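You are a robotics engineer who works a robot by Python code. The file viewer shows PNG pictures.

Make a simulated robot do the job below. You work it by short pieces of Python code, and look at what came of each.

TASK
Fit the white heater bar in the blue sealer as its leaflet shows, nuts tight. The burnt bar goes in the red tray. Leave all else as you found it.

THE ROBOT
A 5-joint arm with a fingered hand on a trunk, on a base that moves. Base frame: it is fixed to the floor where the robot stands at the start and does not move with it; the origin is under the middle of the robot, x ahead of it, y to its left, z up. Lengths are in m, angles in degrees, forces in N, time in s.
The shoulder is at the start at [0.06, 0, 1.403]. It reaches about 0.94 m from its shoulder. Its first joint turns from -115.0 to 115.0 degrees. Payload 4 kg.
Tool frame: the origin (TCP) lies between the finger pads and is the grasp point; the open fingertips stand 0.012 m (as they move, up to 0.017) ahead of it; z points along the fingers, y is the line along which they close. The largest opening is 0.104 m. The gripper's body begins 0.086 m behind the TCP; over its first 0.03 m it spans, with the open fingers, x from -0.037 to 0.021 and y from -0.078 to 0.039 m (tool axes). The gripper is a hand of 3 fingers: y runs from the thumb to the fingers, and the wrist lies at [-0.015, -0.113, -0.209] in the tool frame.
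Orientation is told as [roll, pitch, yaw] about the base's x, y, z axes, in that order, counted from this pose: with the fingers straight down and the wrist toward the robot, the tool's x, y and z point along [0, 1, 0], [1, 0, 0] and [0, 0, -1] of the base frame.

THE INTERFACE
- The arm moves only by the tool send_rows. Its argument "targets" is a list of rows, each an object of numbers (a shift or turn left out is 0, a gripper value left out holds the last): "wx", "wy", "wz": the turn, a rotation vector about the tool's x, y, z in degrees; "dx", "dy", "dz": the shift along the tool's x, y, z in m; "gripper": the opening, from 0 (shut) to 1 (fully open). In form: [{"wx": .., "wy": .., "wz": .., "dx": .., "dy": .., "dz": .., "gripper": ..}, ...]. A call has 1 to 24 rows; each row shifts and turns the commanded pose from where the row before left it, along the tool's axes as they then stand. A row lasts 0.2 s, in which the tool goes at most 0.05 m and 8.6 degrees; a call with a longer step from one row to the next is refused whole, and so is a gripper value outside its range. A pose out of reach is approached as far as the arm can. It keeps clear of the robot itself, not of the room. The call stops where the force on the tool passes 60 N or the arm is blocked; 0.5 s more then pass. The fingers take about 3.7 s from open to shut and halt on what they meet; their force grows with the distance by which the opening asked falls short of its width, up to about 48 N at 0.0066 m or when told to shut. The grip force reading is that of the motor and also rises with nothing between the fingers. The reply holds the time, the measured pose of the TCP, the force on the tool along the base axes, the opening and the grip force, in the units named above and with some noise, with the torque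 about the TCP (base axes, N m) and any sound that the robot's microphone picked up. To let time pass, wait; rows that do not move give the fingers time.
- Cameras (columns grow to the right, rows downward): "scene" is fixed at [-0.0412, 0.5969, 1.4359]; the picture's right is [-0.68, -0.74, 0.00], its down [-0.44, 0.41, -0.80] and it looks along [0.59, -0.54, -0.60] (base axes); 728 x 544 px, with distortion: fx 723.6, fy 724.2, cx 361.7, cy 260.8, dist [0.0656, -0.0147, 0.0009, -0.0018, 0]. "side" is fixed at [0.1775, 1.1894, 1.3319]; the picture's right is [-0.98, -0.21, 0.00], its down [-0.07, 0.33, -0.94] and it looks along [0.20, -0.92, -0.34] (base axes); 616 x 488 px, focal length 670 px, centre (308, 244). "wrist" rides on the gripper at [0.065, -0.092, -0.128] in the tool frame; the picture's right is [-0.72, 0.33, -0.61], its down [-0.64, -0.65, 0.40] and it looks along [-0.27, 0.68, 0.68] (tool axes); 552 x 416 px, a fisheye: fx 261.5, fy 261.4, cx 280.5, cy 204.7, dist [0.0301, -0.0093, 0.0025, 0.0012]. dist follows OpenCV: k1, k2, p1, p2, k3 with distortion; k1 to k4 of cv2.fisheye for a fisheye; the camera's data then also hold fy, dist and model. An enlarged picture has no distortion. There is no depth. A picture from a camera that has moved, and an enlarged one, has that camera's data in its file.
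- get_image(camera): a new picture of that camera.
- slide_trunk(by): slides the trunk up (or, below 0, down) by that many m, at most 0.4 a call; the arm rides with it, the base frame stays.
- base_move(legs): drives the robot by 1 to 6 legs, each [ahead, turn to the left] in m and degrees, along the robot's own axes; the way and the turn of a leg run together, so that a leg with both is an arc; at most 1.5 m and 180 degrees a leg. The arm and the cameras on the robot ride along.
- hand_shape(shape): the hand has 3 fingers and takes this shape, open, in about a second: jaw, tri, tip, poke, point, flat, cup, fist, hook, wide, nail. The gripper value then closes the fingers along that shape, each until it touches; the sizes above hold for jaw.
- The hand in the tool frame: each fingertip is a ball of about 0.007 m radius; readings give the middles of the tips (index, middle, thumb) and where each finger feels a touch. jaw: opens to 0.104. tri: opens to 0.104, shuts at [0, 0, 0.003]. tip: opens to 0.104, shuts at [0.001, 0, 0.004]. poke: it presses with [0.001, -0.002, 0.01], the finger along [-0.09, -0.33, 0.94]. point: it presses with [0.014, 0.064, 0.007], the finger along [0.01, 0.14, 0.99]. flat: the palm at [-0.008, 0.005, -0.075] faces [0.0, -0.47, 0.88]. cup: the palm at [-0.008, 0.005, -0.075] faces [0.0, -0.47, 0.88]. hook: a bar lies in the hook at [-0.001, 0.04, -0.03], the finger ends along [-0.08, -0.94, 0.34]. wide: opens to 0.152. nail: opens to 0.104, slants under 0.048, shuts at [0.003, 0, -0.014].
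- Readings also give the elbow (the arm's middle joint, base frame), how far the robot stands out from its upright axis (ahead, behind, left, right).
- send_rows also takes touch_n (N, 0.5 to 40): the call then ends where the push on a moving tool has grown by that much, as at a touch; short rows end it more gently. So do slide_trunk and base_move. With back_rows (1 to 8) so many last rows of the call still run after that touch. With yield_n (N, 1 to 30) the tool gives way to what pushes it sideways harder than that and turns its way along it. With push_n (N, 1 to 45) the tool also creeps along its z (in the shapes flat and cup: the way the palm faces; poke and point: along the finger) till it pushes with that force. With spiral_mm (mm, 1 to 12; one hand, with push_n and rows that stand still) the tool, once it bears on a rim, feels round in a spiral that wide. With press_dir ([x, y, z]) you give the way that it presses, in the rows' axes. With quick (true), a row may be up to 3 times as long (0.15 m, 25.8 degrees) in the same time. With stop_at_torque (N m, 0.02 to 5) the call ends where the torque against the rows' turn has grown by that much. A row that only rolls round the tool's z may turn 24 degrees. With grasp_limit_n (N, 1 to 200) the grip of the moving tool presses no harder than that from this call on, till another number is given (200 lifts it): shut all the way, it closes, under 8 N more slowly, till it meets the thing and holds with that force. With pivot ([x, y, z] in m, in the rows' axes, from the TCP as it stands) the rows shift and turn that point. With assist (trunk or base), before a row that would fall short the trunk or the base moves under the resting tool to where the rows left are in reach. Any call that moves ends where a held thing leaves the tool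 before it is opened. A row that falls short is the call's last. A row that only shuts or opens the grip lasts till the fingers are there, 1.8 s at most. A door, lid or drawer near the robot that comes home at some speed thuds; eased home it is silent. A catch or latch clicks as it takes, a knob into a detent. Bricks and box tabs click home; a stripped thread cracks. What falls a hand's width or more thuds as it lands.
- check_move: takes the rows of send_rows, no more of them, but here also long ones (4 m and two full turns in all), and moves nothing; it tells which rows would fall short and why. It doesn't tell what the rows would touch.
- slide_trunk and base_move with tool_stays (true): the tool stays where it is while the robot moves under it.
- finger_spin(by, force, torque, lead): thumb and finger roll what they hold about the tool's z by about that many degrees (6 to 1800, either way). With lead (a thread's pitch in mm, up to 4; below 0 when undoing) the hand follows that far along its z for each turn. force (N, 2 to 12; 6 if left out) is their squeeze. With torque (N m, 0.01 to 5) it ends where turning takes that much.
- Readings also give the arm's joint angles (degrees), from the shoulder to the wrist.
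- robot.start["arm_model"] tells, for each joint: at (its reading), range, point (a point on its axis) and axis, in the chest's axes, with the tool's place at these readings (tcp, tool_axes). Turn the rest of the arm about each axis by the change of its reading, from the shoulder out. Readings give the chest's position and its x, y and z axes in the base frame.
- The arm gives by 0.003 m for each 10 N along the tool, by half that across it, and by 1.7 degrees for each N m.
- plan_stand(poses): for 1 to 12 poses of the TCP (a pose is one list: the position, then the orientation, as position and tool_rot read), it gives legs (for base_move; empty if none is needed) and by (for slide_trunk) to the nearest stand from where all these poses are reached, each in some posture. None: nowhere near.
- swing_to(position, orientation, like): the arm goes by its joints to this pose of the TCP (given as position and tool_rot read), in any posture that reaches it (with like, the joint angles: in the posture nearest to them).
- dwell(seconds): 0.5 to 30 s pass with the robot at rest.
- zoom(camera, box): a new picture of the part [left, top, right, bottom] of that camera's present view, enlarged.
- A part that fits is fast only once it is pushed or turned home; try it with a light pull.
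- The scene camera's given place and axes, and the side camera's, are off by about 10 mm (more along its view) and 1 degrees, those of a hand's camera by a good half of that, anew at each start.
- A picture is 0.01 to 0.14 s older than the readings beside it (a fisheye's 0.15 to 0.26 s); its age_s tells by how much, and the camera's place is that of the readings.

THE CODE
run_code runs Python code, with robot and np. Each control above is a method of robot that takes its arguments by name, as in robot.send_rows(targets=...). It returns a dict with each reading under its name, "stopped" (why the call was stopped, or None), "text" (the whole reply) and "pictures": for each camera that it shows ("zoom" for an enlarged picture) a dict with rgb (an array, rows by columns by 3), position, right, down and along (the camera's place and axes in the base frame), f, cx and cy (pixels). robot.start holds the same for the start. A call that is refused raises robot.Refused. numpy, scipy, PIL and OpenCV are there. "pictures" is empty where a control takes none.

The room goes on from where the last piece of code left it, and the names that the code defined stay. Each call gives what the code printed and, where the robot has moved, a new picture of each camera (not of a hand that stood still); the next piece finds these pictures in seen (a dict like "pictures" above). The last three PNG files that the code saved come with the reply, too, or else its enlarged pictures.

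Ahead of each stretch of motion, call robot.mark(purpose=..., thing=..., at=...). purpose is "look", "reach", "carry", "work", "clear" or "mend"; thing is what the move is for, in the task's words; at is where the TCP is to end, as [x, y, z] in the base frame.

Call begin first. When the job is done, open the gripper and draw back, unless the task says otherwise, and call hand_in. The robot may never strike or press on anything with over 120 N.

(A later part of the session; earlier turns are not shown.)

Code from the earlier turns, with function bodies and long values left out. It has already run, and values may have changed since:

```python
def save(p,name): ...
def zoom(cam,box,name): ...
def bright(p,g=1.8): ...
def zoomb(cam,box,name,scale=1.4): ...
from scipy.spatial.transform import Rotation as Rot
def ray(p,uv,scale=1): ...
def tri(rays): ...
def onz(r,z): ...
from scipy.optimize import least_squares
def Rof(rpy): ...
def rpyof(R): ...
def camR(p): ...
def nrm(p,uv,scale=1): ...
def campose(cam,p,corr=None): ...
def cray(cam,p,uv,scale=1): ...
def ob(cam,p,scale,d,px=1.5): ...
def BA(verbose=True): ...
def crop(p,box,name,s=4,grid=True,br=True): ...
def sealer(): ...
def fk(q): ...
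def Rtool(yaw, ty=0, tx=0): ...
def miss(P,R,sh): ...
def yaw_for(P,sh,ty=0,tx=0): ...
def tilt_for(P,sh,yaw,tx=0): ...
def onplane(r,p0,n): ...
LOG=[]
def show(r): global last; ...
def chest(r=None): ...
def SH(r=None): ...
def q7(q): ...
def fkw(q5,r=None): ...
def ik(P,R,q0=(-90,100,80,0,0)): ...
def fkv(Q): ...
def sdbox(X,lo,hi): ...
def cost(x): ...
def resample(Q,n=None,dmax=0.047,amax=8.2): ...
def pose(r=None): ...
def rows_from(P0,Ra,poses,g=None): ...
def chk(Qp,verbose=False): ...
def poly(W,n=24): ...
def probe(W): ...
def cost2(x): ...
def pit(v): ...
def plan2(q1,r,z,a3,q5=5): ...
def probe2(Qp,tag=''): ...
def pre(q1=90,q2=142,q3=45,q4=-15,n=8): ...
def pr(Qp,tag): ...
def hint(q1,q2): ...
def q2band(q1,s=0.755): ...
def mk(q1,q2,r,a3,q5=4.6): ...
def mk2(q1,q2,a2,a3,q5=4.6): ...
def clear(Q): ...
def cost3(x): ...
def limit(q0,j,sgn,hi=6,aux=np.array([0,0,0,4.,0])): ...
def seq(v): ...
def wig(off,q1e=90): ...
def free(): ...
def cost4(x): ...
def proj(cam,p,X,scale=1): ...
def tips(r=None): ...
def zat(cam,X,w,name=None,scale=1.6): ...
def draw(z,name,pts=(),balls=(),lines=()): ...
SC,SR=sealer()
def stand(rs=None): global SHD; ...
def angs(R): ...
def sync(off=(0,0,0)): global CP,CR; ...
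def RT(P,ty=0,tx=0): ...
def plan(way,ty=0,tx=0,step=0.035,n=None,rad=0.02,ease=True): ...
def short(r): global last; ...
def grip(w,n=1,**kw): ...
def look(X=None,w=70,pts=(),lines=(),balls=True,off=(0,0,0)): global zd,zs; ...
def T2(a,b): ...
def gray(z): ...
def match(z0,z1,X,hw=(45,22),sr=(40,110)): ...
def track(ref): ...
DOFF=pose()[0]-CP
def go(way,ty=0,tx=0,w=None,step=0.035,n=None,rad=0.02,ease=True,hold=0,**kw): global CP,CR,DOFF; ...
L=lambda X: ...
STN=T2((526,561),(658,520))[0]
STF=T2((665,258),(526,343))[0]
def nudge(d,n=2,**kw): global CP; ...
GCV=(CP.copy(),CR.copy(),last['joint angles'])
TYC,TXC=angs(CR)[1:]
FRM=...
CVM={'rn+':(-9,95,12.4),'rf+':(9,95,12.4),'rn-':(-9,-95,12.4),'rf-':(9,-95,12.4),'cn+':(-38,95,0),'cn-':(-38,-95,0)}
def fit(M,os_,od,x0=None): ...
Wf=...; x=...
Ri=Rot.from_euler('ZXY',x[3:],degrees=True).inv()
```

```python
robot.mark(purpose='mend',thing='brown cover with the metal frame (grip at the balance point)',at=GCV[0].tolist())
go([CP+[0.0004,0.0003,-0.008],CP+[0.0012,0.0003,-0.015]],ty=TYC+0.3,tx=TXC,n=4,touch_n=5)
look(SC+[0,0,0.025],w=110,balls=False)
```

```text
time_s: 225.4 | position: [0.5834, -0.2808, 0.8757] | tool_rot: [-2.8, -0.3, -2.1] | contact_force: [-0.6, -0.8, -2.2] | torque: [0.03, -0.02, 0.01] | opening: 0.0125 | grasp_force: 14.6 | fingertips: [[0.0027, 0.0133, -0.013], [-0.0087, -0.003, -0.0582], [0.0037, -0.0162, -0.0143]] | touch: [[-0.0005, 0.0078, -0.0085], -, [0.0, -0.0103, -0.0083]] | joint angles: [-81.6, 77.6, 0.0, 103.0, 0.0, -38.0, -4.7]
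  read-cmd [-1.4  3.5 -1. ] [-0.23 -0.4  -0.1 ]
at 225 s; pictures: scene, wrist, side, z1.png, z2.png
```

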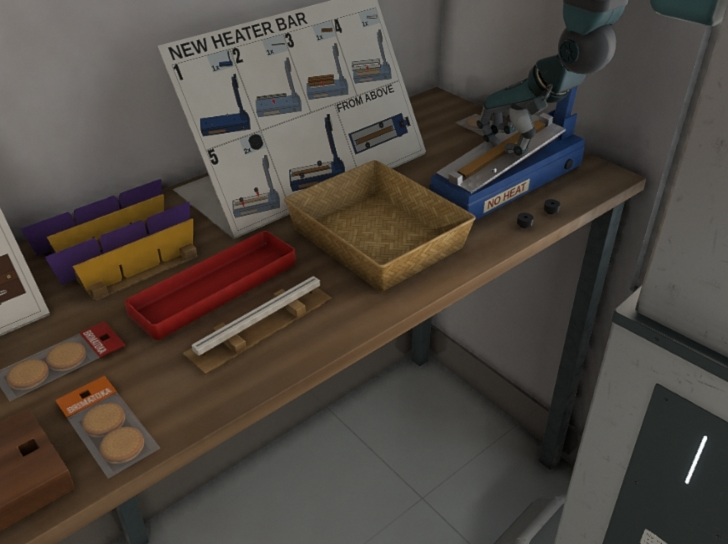

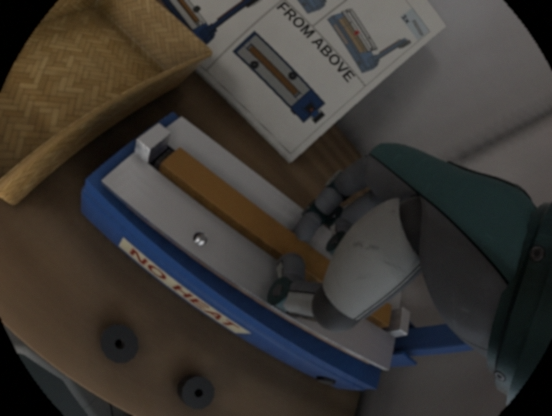

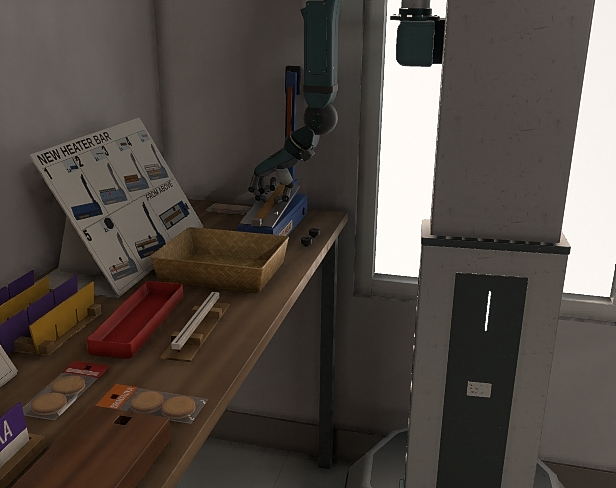

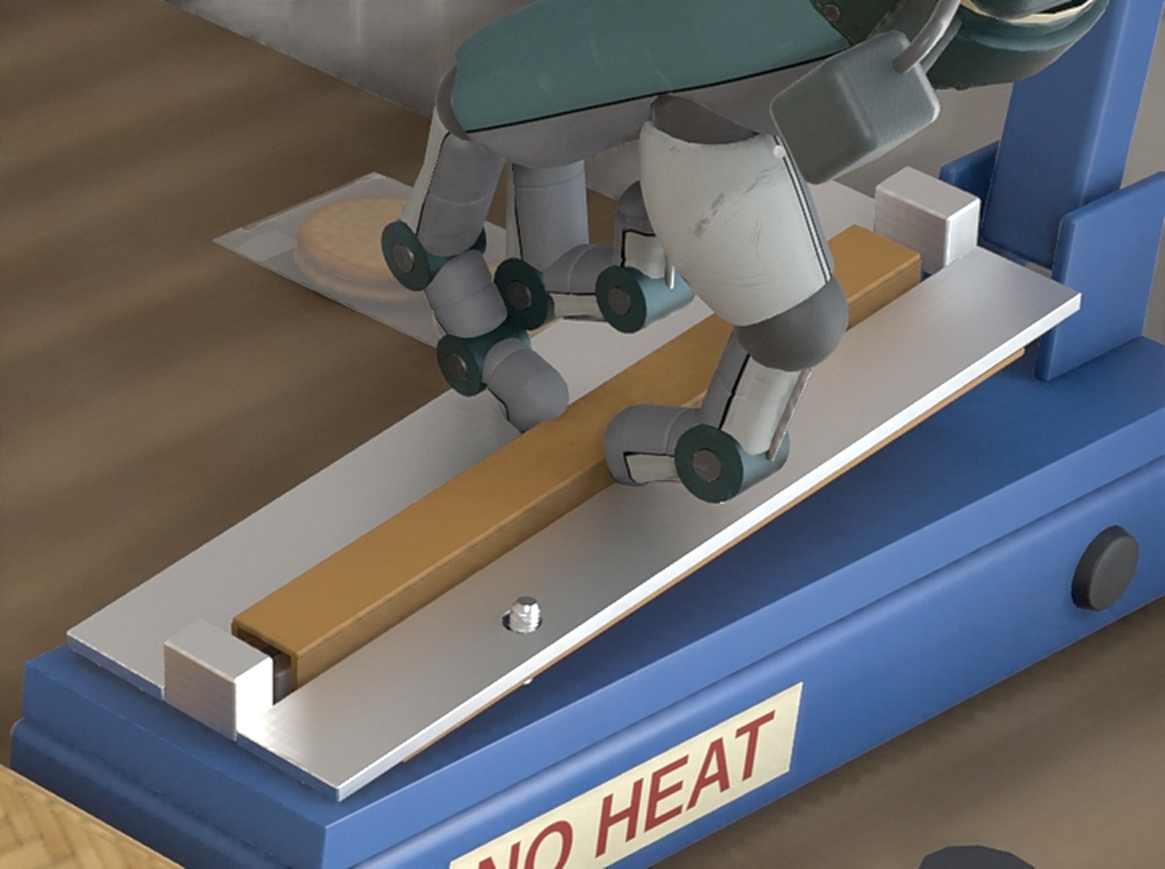

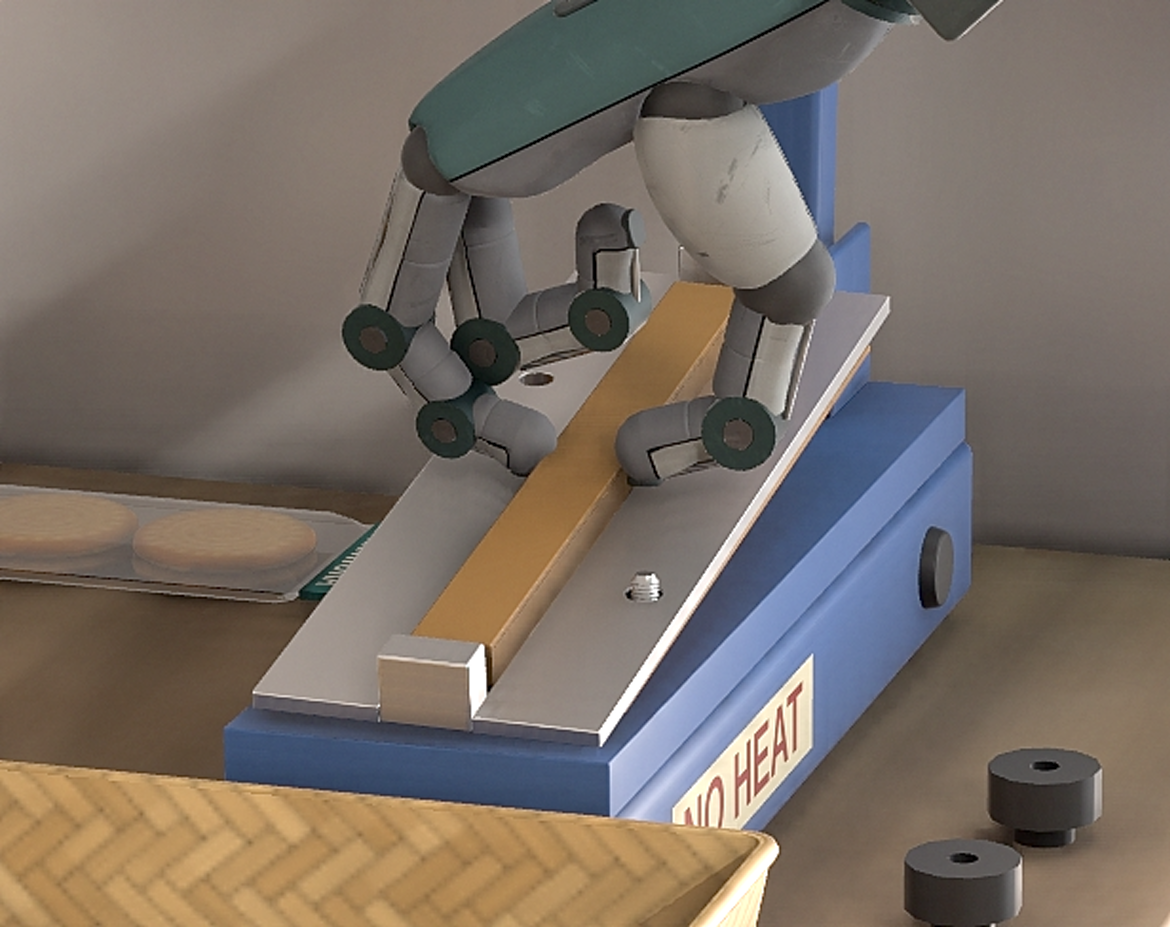

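```python
import inspect
print(CP, angs(CR), DOFF, TYC, TXC, GCV)
print(FRM); print(CVM)
look(SC+np.array([0,0,0.015]),w=200)
```

```text
[ 0.5848 -0.2843  0.8767] (np.float64(-1.888915962627878), np.float64(3.199929268636904), np.float64(0.4005128972881611)) [-0.0014  0.0035 -0.001 ] 2.89992926863691 0.4005128972881611 (array([ 0.5828, -0.2846,  0.8577]), array([[ 0.0352,  0.9994,  0.0052],
       [ 0.9981, -0.0349, -0.0508],
       [-0.0506,  0.007 , -0.9987]]), [-81.5, 80.7, 0.0, 100.2, 0.0, -38.4, -4.8])
{'n+': (-38, 113.5, 5.2), 'f+': (38, 113.5, 5.2), 'n-': (-38, -113.5, 5.2), 'f-': (38, -113.5, 5.2), 'hN': (-28, 50, 5.2), 'hF': (28, -50, 5.2)}
{'rn+': (-9, 95, 12.4), 'rf+': (9, 95, 12.4), 'rn-': (-9, -95, 12.4), 'rf-': (9, -95, 12.4), 'cn+': (-38, 95, 0), 'cn-': (-38, -95, 0)}
at 225 s; pictures: z1.png, z2.png
```

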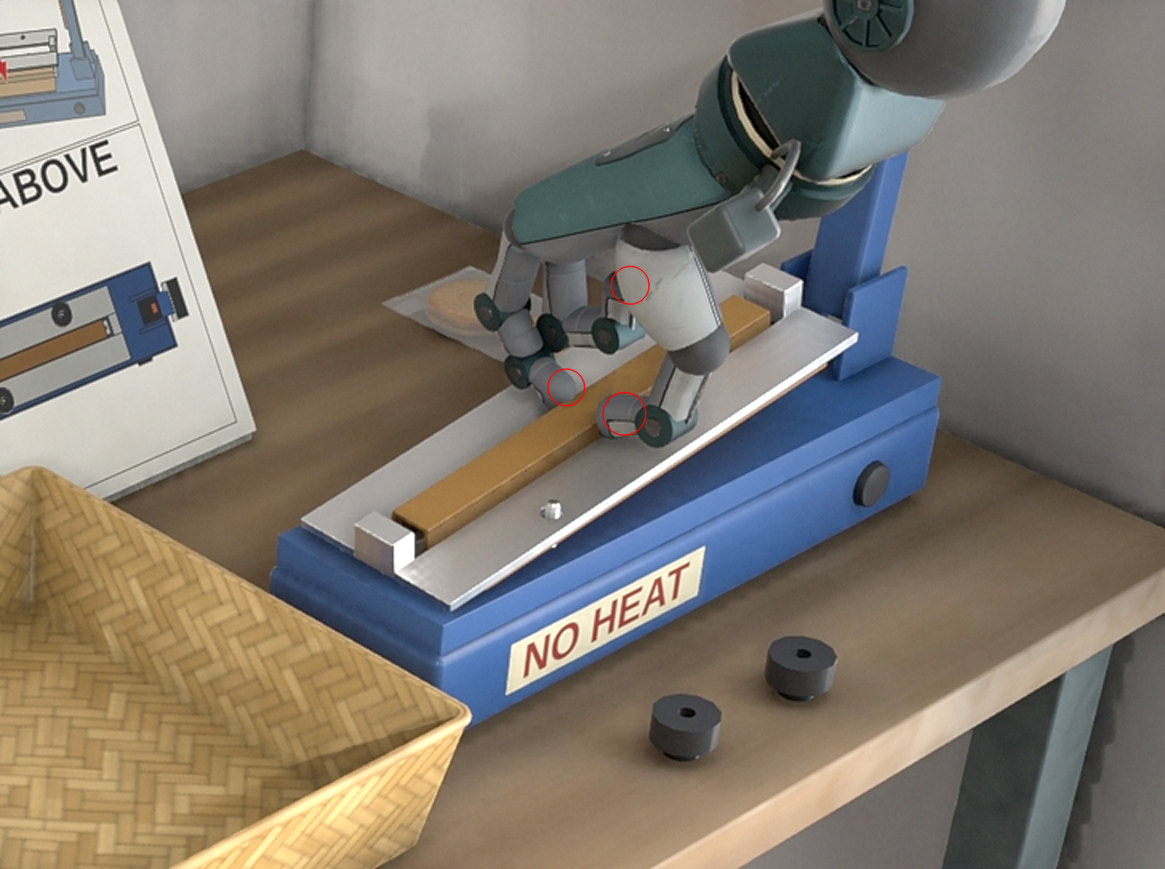

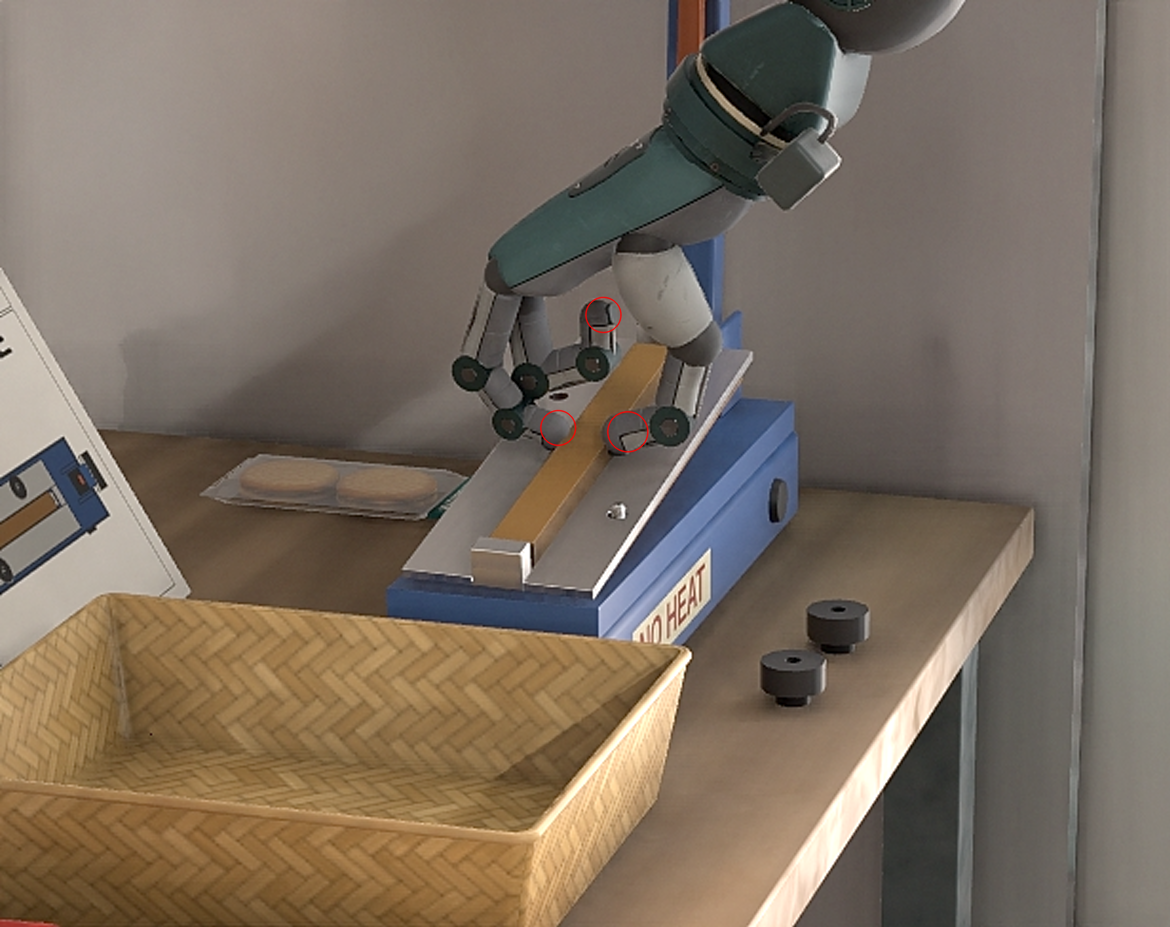

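```python
look(SC+np.array([0,0,0.015]),w=105,balls=False)
```

```text
at 225 s; pictures: z1.png, z2.png
```

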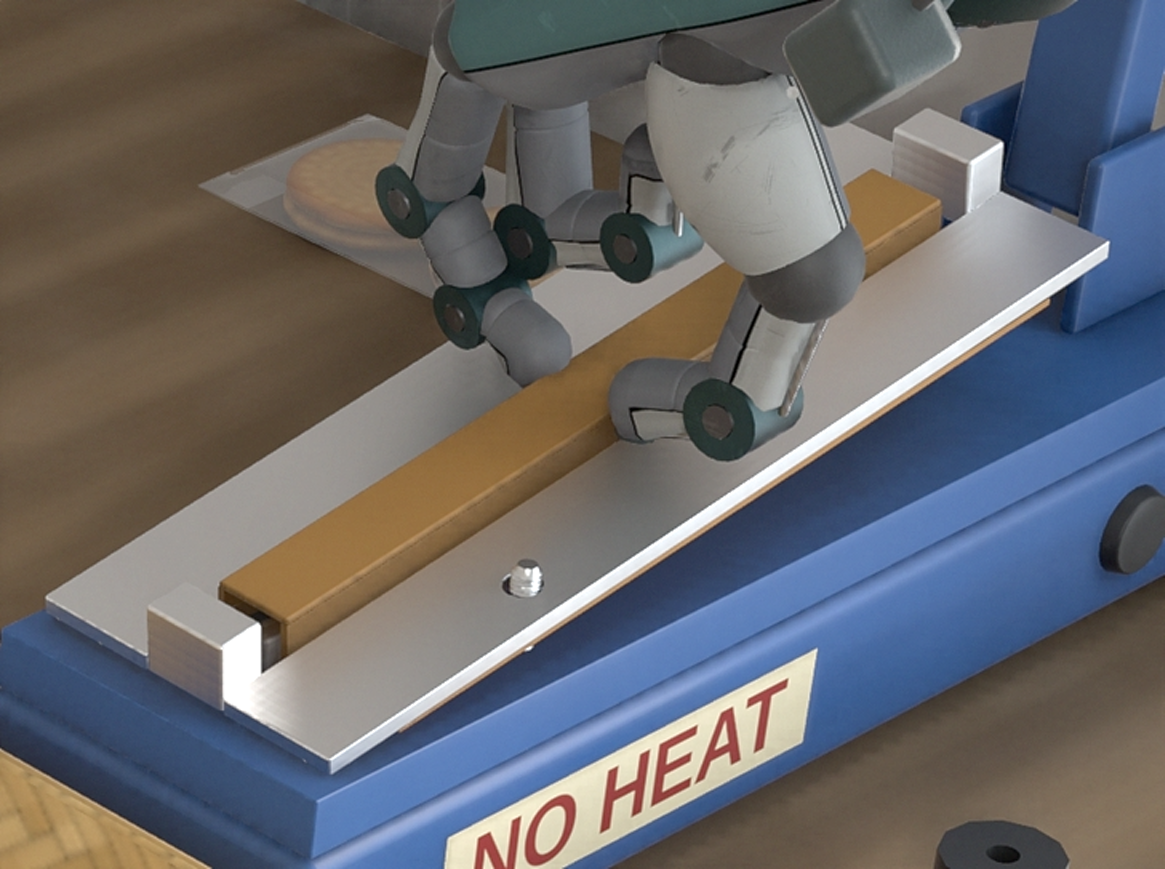

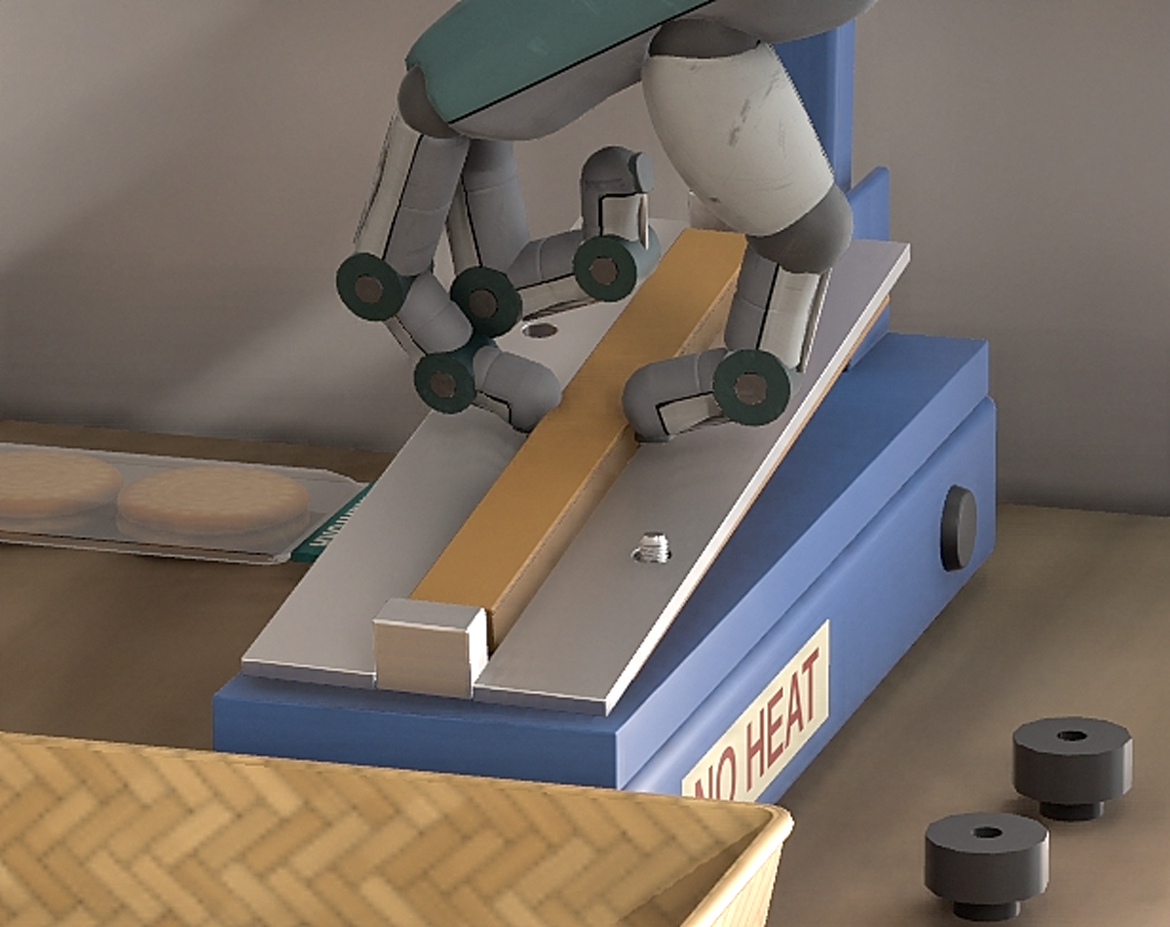

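```python
x,W=fit(FRM,{'n+':(331,759),'f+':(47,599),'n-':(1109,242),'hN':(523,585)},{'n+':(607,698),'f+':(243,658),'n-':(909,244),'hF':(540,330),'hN':(651,554)})
print('hF',L(W(FRM['hF'])),'stud',L(STF) if np.abs(STF).max()<2 else STF)
print('hF bottom',L(W((28,-50,0))))
print('hN',L(W(FRM['hN'])),'stud',L(STN) if np.abs(STN).max()<2 else STN)
print([L(t) for t in tips()])
```

```text
fit xyz [-0.4  0.9 16.9] yaw,pitch,roll [-0.31 -8.66 -1.02] max res 0.42
hF [ 27.3 -47.8  30. ] stud [ 28.  -49.6  18.1]
hF bottom [ 27.4 -48.6  24.9]
hN [-28.2  51.2  14. ] stud [-28.1  50.8  18.4]
[array([12.5, -0.4, 31.6]), array([-4. , -9.6, 77.2]), array([-17. ,   0.7,  32.7])]
at 225 s; pictures: none, as the robot has not moved
```

```python
tgt=np.array([CP[0]+0.0003,CP[1],0.8590])
robot.mark(purpose='mend',thing='brown cover and metal frame',at=tgt.tolist())
r=go([tgt],ty=TYC+0.3,tx=TXC,n=6,touch_n=5)
look(SC+np.array([0,0,0.015]),w=105,balls=False)
print([L(t) for t in tips()])
```

```text
time_s: 226.9 | position: [0.5839, -0.2797, 0.8581] | tool_rot: [-2.8, -0.5, -2.1] | contact_force: [-0.8, -1.4, 3.2] | torque: [0.05, 0.02, -0.05] | opening: 0.0125 | grasp_force: 15.4 | fingertips: [[0.0027, 0.0133, -0.013], [-0.0088, -0.002, -0.0583], [0.0021, -0.015, -0.0146]] | touch: [[-0.001, 0.0083, -0.0085], -, [-0.001, -0.0099, -0.0089]] | joint angles: [-81.6, 80.5, 0.0, 100.3, 0.0, -38.3, -4.6]
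  read-cmd [-1.2  4.6 -0.9] [-0.24 -0.4   0.1 ]
[array([13. ,  0.7, 14. ]), array([-2.8, -8.5, 59.7]), array([-15.4,   0.2,  15.4])]
at 227 s; pictures: scene, wrist, side, z1.png, z2.png
```

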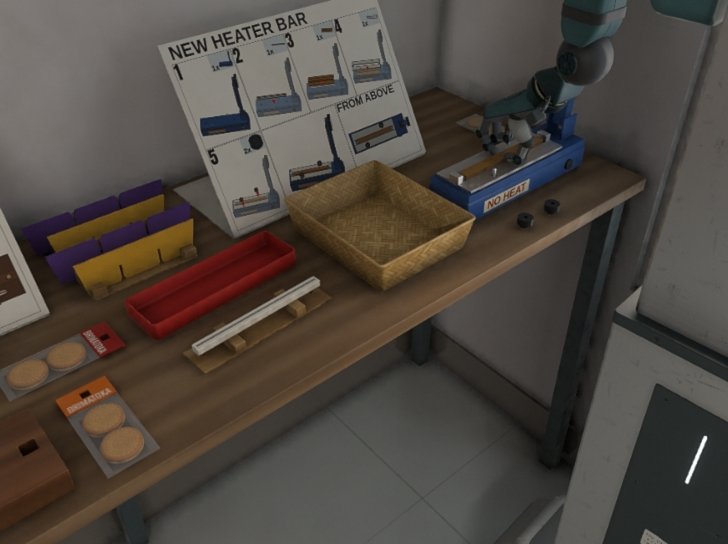

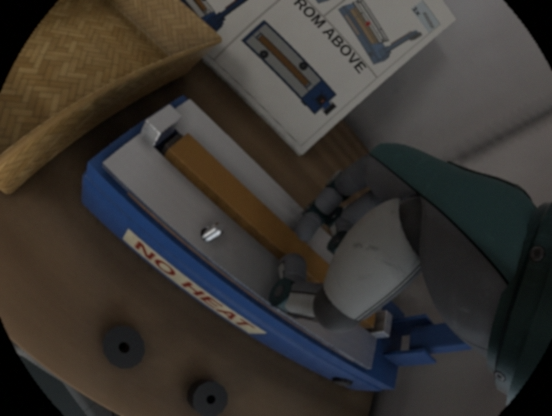

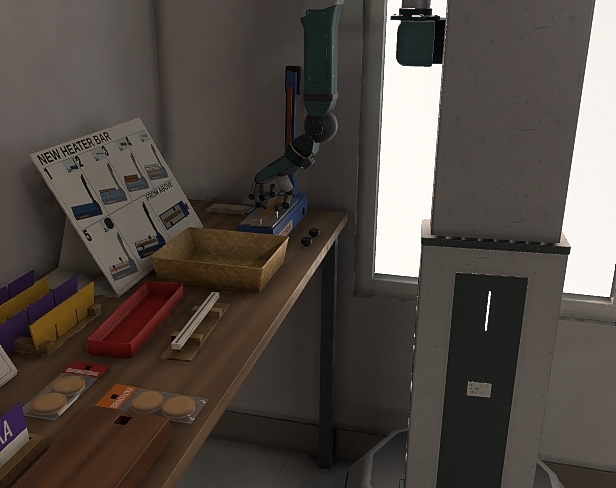

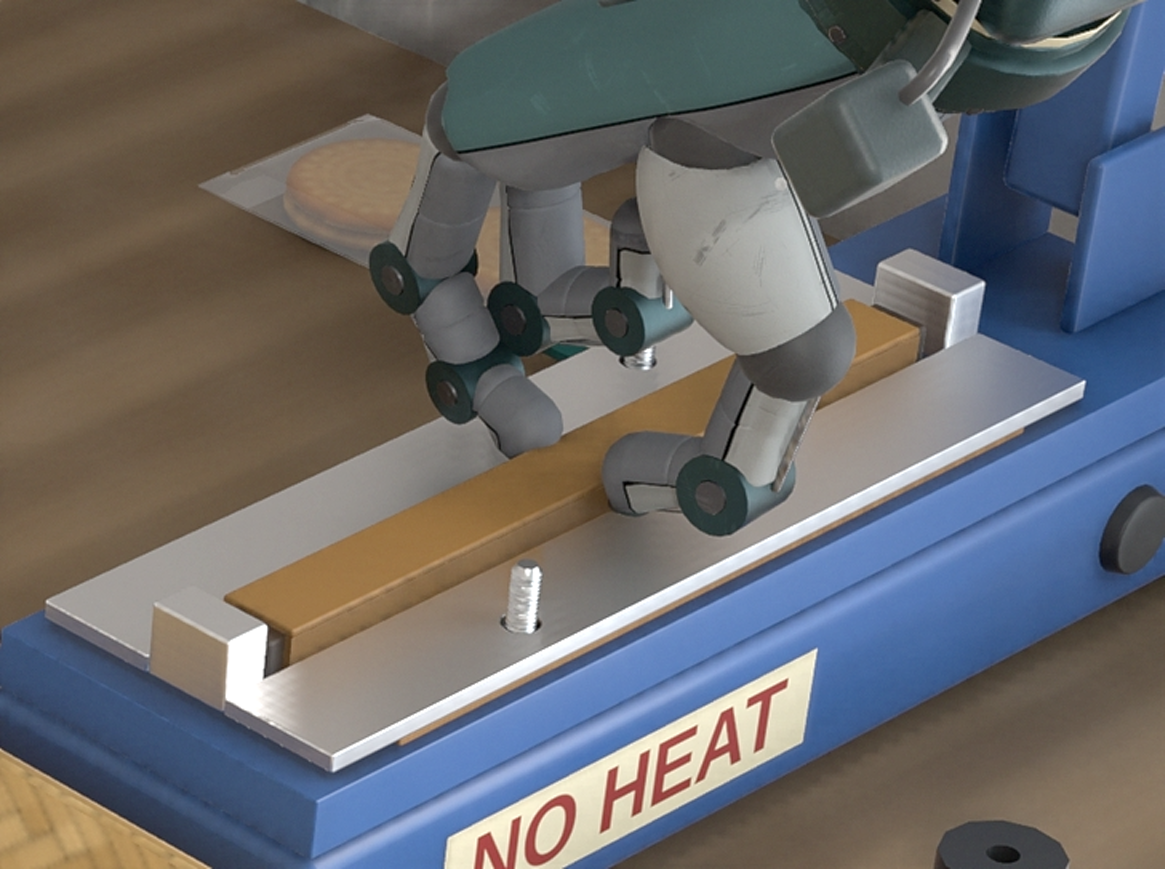

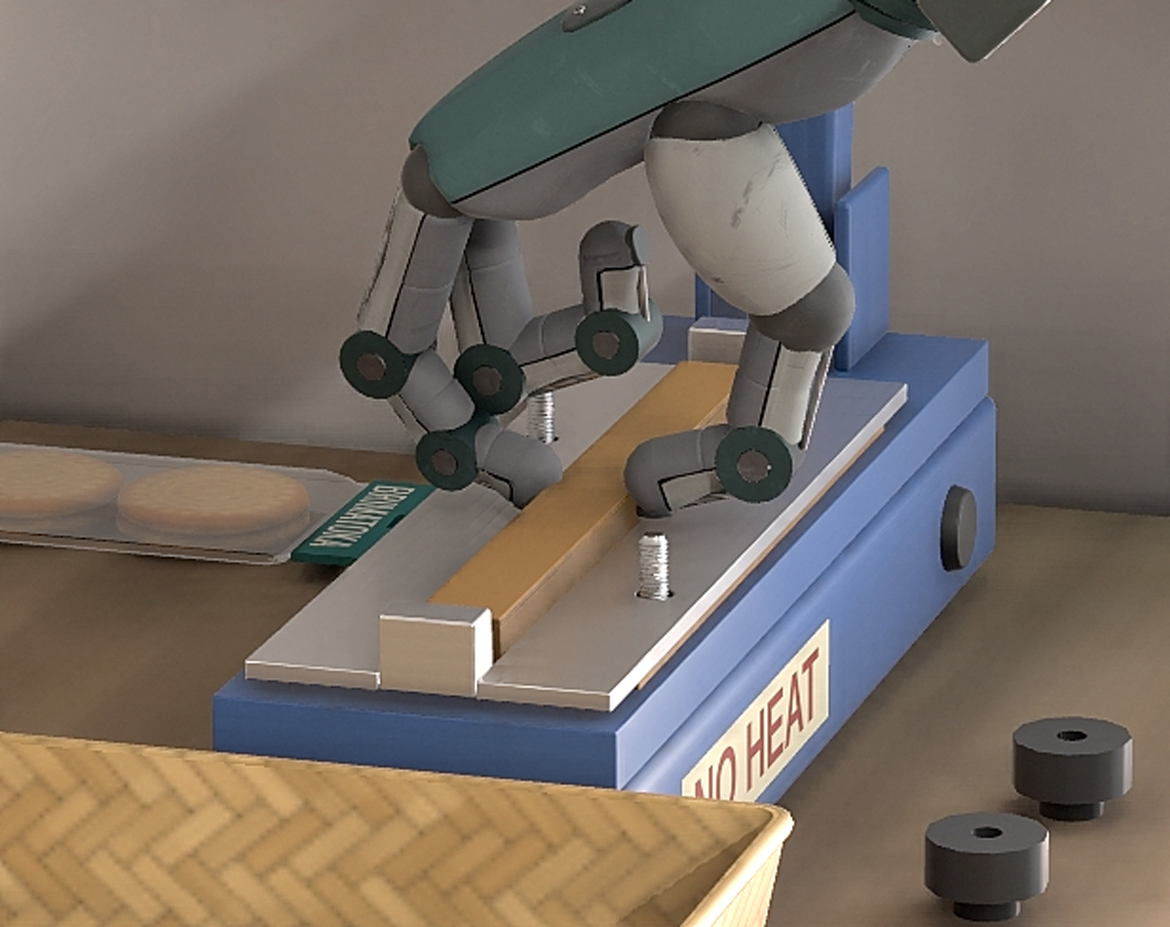

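```python
x,W=fit(FRM,{'n+':(331,756),'f+':(47,599),'n-':(1085,382),'hN':(521,624),'hF':(638,361)},{'n+':(611,696),'f+':(247,661),'n-':(907,385),'hN':(655,595)})
for r_ in LOG[-8:]: print(r_.get('time_s'),r_['touch'],r_['fingertips'][0],r_['fingertips'][2],r_['contact_force'],r_['torque'])
look(SC+np.array([0,0,0.015]),w=50,balls=True,off=(0.0005,-0.001,0),pts=[W((0,0,12.4)),W((-9,0,12.4)),W((9,0,12.4)),W((-9,0,5.2))])
```

```text
fit xyz [-0.4  0.9  0.1] yaw,pitch,roll [ 0.12  0.02 -0.22] max res 0.46
Traceback (most recent call last):
  File "code78", line 2, in <module>
    for r_ in LOG[-8:]: print(r_.get('time_s'),r_['touch'],r_['fingertips'][0],r_['fingertips'][2],r_['contact_force'],r_['torque'])
                                               ~~^^^^^^^^^
KeyError: 'touch'
at 227 s; pictures: none, as the robot has not moved
```

```python
for r_ in LOG[-9:]: print(r_.get('time_s'),r_.get('touch'),r_['fingertips'][0],r_['fingertips'][2],r_['contact_force'],r_['torque'])
look(SC+np.array([0,0,0.015]),w=50,balls=True,off=(0.0005,-0.001,0),pts=[W((0,0,12.4)),W((-9,0,12.4)),W((9,0,12.4)),W((-9,0,5.2))])
```

```text
215.9 None [0.002, 0.0201, -0.0138] [0.0017, -0.0218, -0.0156] [-0.1, -0.2, 0.5] [0.04, 0.02, 0.02]
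217.4 None [0.002, 0.0201, -0.0138] [0.0017, -0.0218, -0.0156] [0.0, 0.5, -0.7] [-0.01, 0.0, 0.01]
218.4 [[0.0053, 0.0169, -0.0067], None, None] [0.002, 0.0201, -0.0138] [0.0017, -0.0218, -0.0156] [0.0, -0.8, 1.9] [0.0, -0.01, -0.01]
220.1 [[0.0001, 0.009, -0.0093], None, [0.0005, -0.0109, -0.0107]] [0.0029, 0.0141, -0.014] [0.0021, -0.0154, -0.0147] [0.4, -0.5, 3.2] [0.04, 0.03, 0.04]
221.3 [[0.0, 0.0083, -0.0088], None, [0.0, -0.0097, -0.0092]] [0.0027, 0.0133, -0.013] [0.0021, -0.0154, -0.0147] [0.0, 0.1, -2.6] [-0.01, -0.04, 0.02]
222.1 [[0.0, 0.0078, -0.0086], None, [-0.0001, -0.0095, -0.0089]] [0.0027, 0.0133, -0.013] [0.0021, -0.0154, -0.0147] [0.7, -0.4, -1.9] [0.0, 0.02, 0.02]
224.2 [[-0.0012, 0.0083, -0.0077], None, [0.0004, -0.0101, -0.0088]] [0.0027, 0.0133, -0.013] [0.0037, -0.0162, -0.0143] [-0.7, 0.3, -1.1] [0.02, -0.02, 0.01]
225.4 [[-0.0005, 0.0078, -0.0085], None, [0.0, -0.0103, -0.0083]] [0.0027, 0.0133, -0.013] [0.0037, -0.0162, -0.0143] [-0.6, -0.8, -2.2] [0.03, -0.02, 0.01]
226.9 [[-0.001, 0.0083, -0.0085], None, [-0.001, -0.0099, -0.0089]] [0.0027, 0.0133, -0.013] [0.0021, -0.015, -0.0146] [-0.8, -1.4, 3.2] [0.05, 0.02, -0.05]
at 227 s; pictures: z1.png, z2.png
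```

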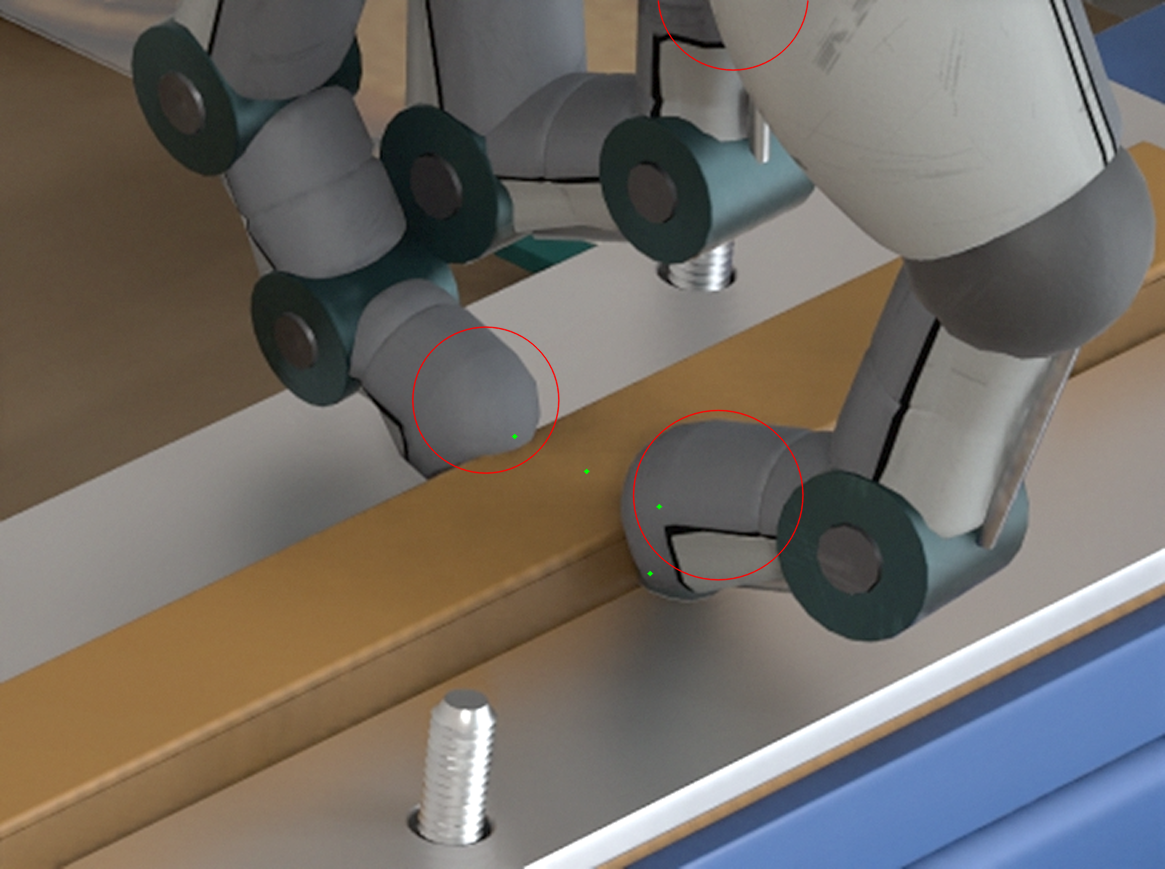

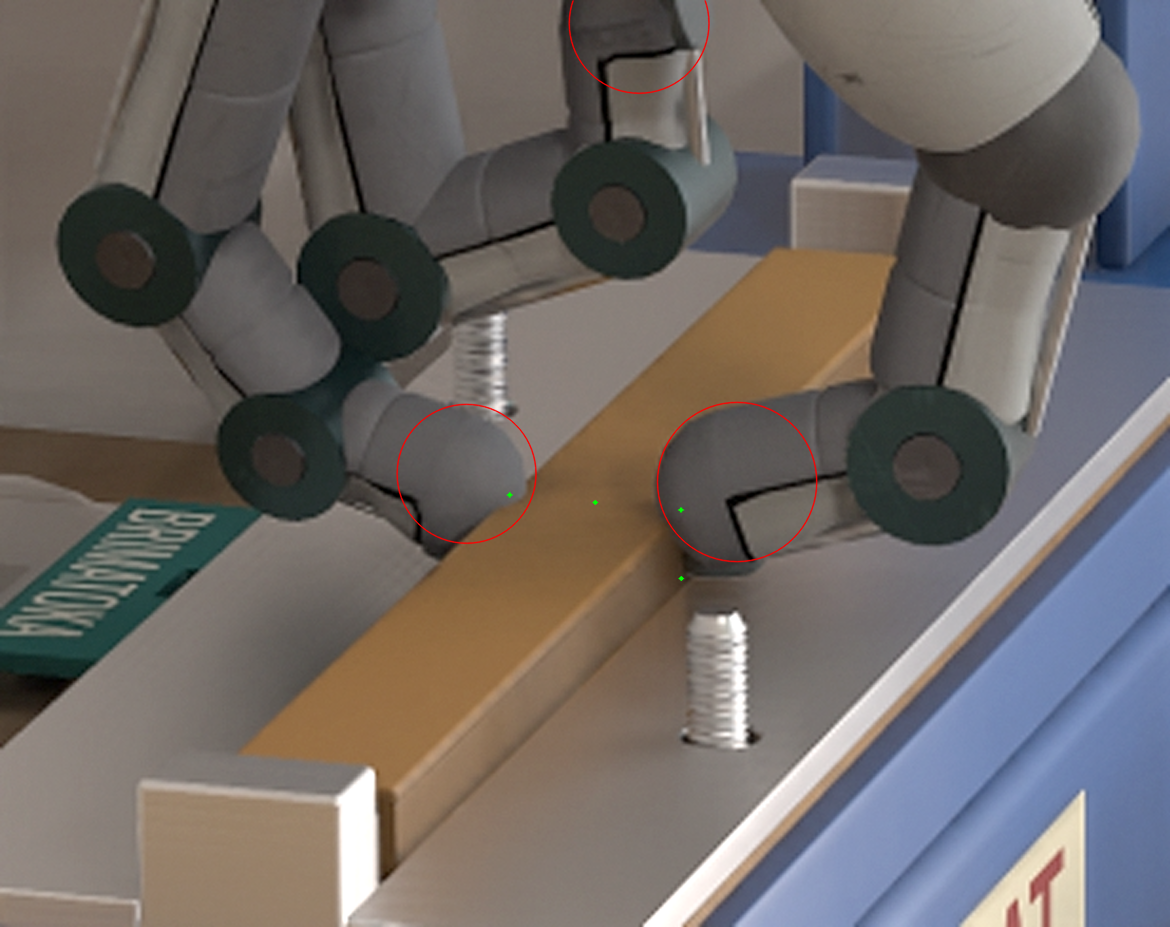

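```python
tgt=np.array([0.5840,-0.2790,0.903])
robot.mark(purpose='mend',thing='brown cover and metal frame',at=tgt.tolist())
r=grip(0.028)
r=go([CP+[0,0,0.015],tgt],ty=TYC,tx=TXC,n=4,rad=0.006)
r=short(robot.hand_shape(shape='jaw'))
tgt=np.array([0.5840,-0.2790,0.889])
robot.mark(purpose='reach',thing='brown cover and metal frame',at=tgt.tolist())
r=go([tgt],ty=TYC,tx=TXC,w=0.030,n=11)
print([L(t) for t in tips()])
look(SC+np.array([0,0,0.02]),w=60,balls=True,off=(0.0005,0.001,0),pts=[W((0,0,12.4)),W((-9,0,12.4)),W((9,0,12.4)),W((-9,0,5.2))])
```

```text
time_s: 229.3 | position: [0.5838, -0.2817, 0.859] | tool_rot: [-2.9, -0.4, -2.1] | contact_force: [-0.5, 0.0, 0.1] | mean force: [-0.14, -0.53, 0.07] | torque: [0.0, 0.03, -0.02] | opening: 0.0285 | grasp_force: 0.1 | fingertips: [[0.0021, 0.0206, -0.0133], [-0.009, -0.0043, -0.0466], [0.0014, -0.0222, -0.0146]] | joint angles: [-81.4, 80.5, 0.0, 100.2, 0.0, -38.2, -4.8]
time_s: 230.6 | position: [0.5847, -0.2748, 0.9024] | tool_rot: [-2.5, -0.5, -1.9] | contact_force: [0.1, 0.4, 0.6] | torque: [0.01, 0.01, -0.04] | opening: 0.0285 | grasp_force: 0.1 | fingertips: [[0.0021, 0.0206, -0.0133], [-0.009, -0.0043, -0.0466], [0.0014, -0.0222, -0.0146]] | joint angles: [-82.1, 73.2, 0.0, 106.9, 0.0, -37.8, -4.3]
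  read-cmd [ 0.7  4.2 -0.6] [-0.22 -0.4   0.1 ]
time_s: 231.5 | position: [0.5847, -0.275, 0.9019] | tool_rot: [-2.6, -0.5, -1.8] | contact_force: [0.4, -0.8, -0.7] | torque: [0.01, 0.02, 0.01] | opening: 0.0972 | grasp_force: 0.0 | fingertips: [[0.0061, 0.0573, 0.0023], [-0.0119, 0.056, 0.0046], [0.0007, -0.0574, 0.002]] | joint angles: [-82.0, 73.3, 0.0, 106.9, 0.0, -37.7, -4.3]
time_s: 235.3 | position: [0.5828, -0.2755, 0.8875] | tool_rot: [-2.6, -0.5, -1.8] | contact_force: [1.0, -0.7, 0.6] | torque: [0.01, 0.0, 0.01] | opening: 0.0297 | grasp_force: 0.1 | fingertips: [[0.0065, 0.0224, 0.0032], [-0.0112, 0.0228, 0.0045], [-0.0007, -0.0229, 0.0027]] | joint angles: [-82.0, 75.6, 0.0, 104.9, 0.0, -38.1, -4.4]
  read-cmd [-1.2  3.5 -1.5] [-0.12 -0.3   0.1 ]
[array([20.9,  8. , 27.1]), array([21.4, -9.8, 26.7]), array([-24.4,   0.7,  27.6])]
at 235 s; pictures: scene, wrist, side, z1.png, z2.png
```

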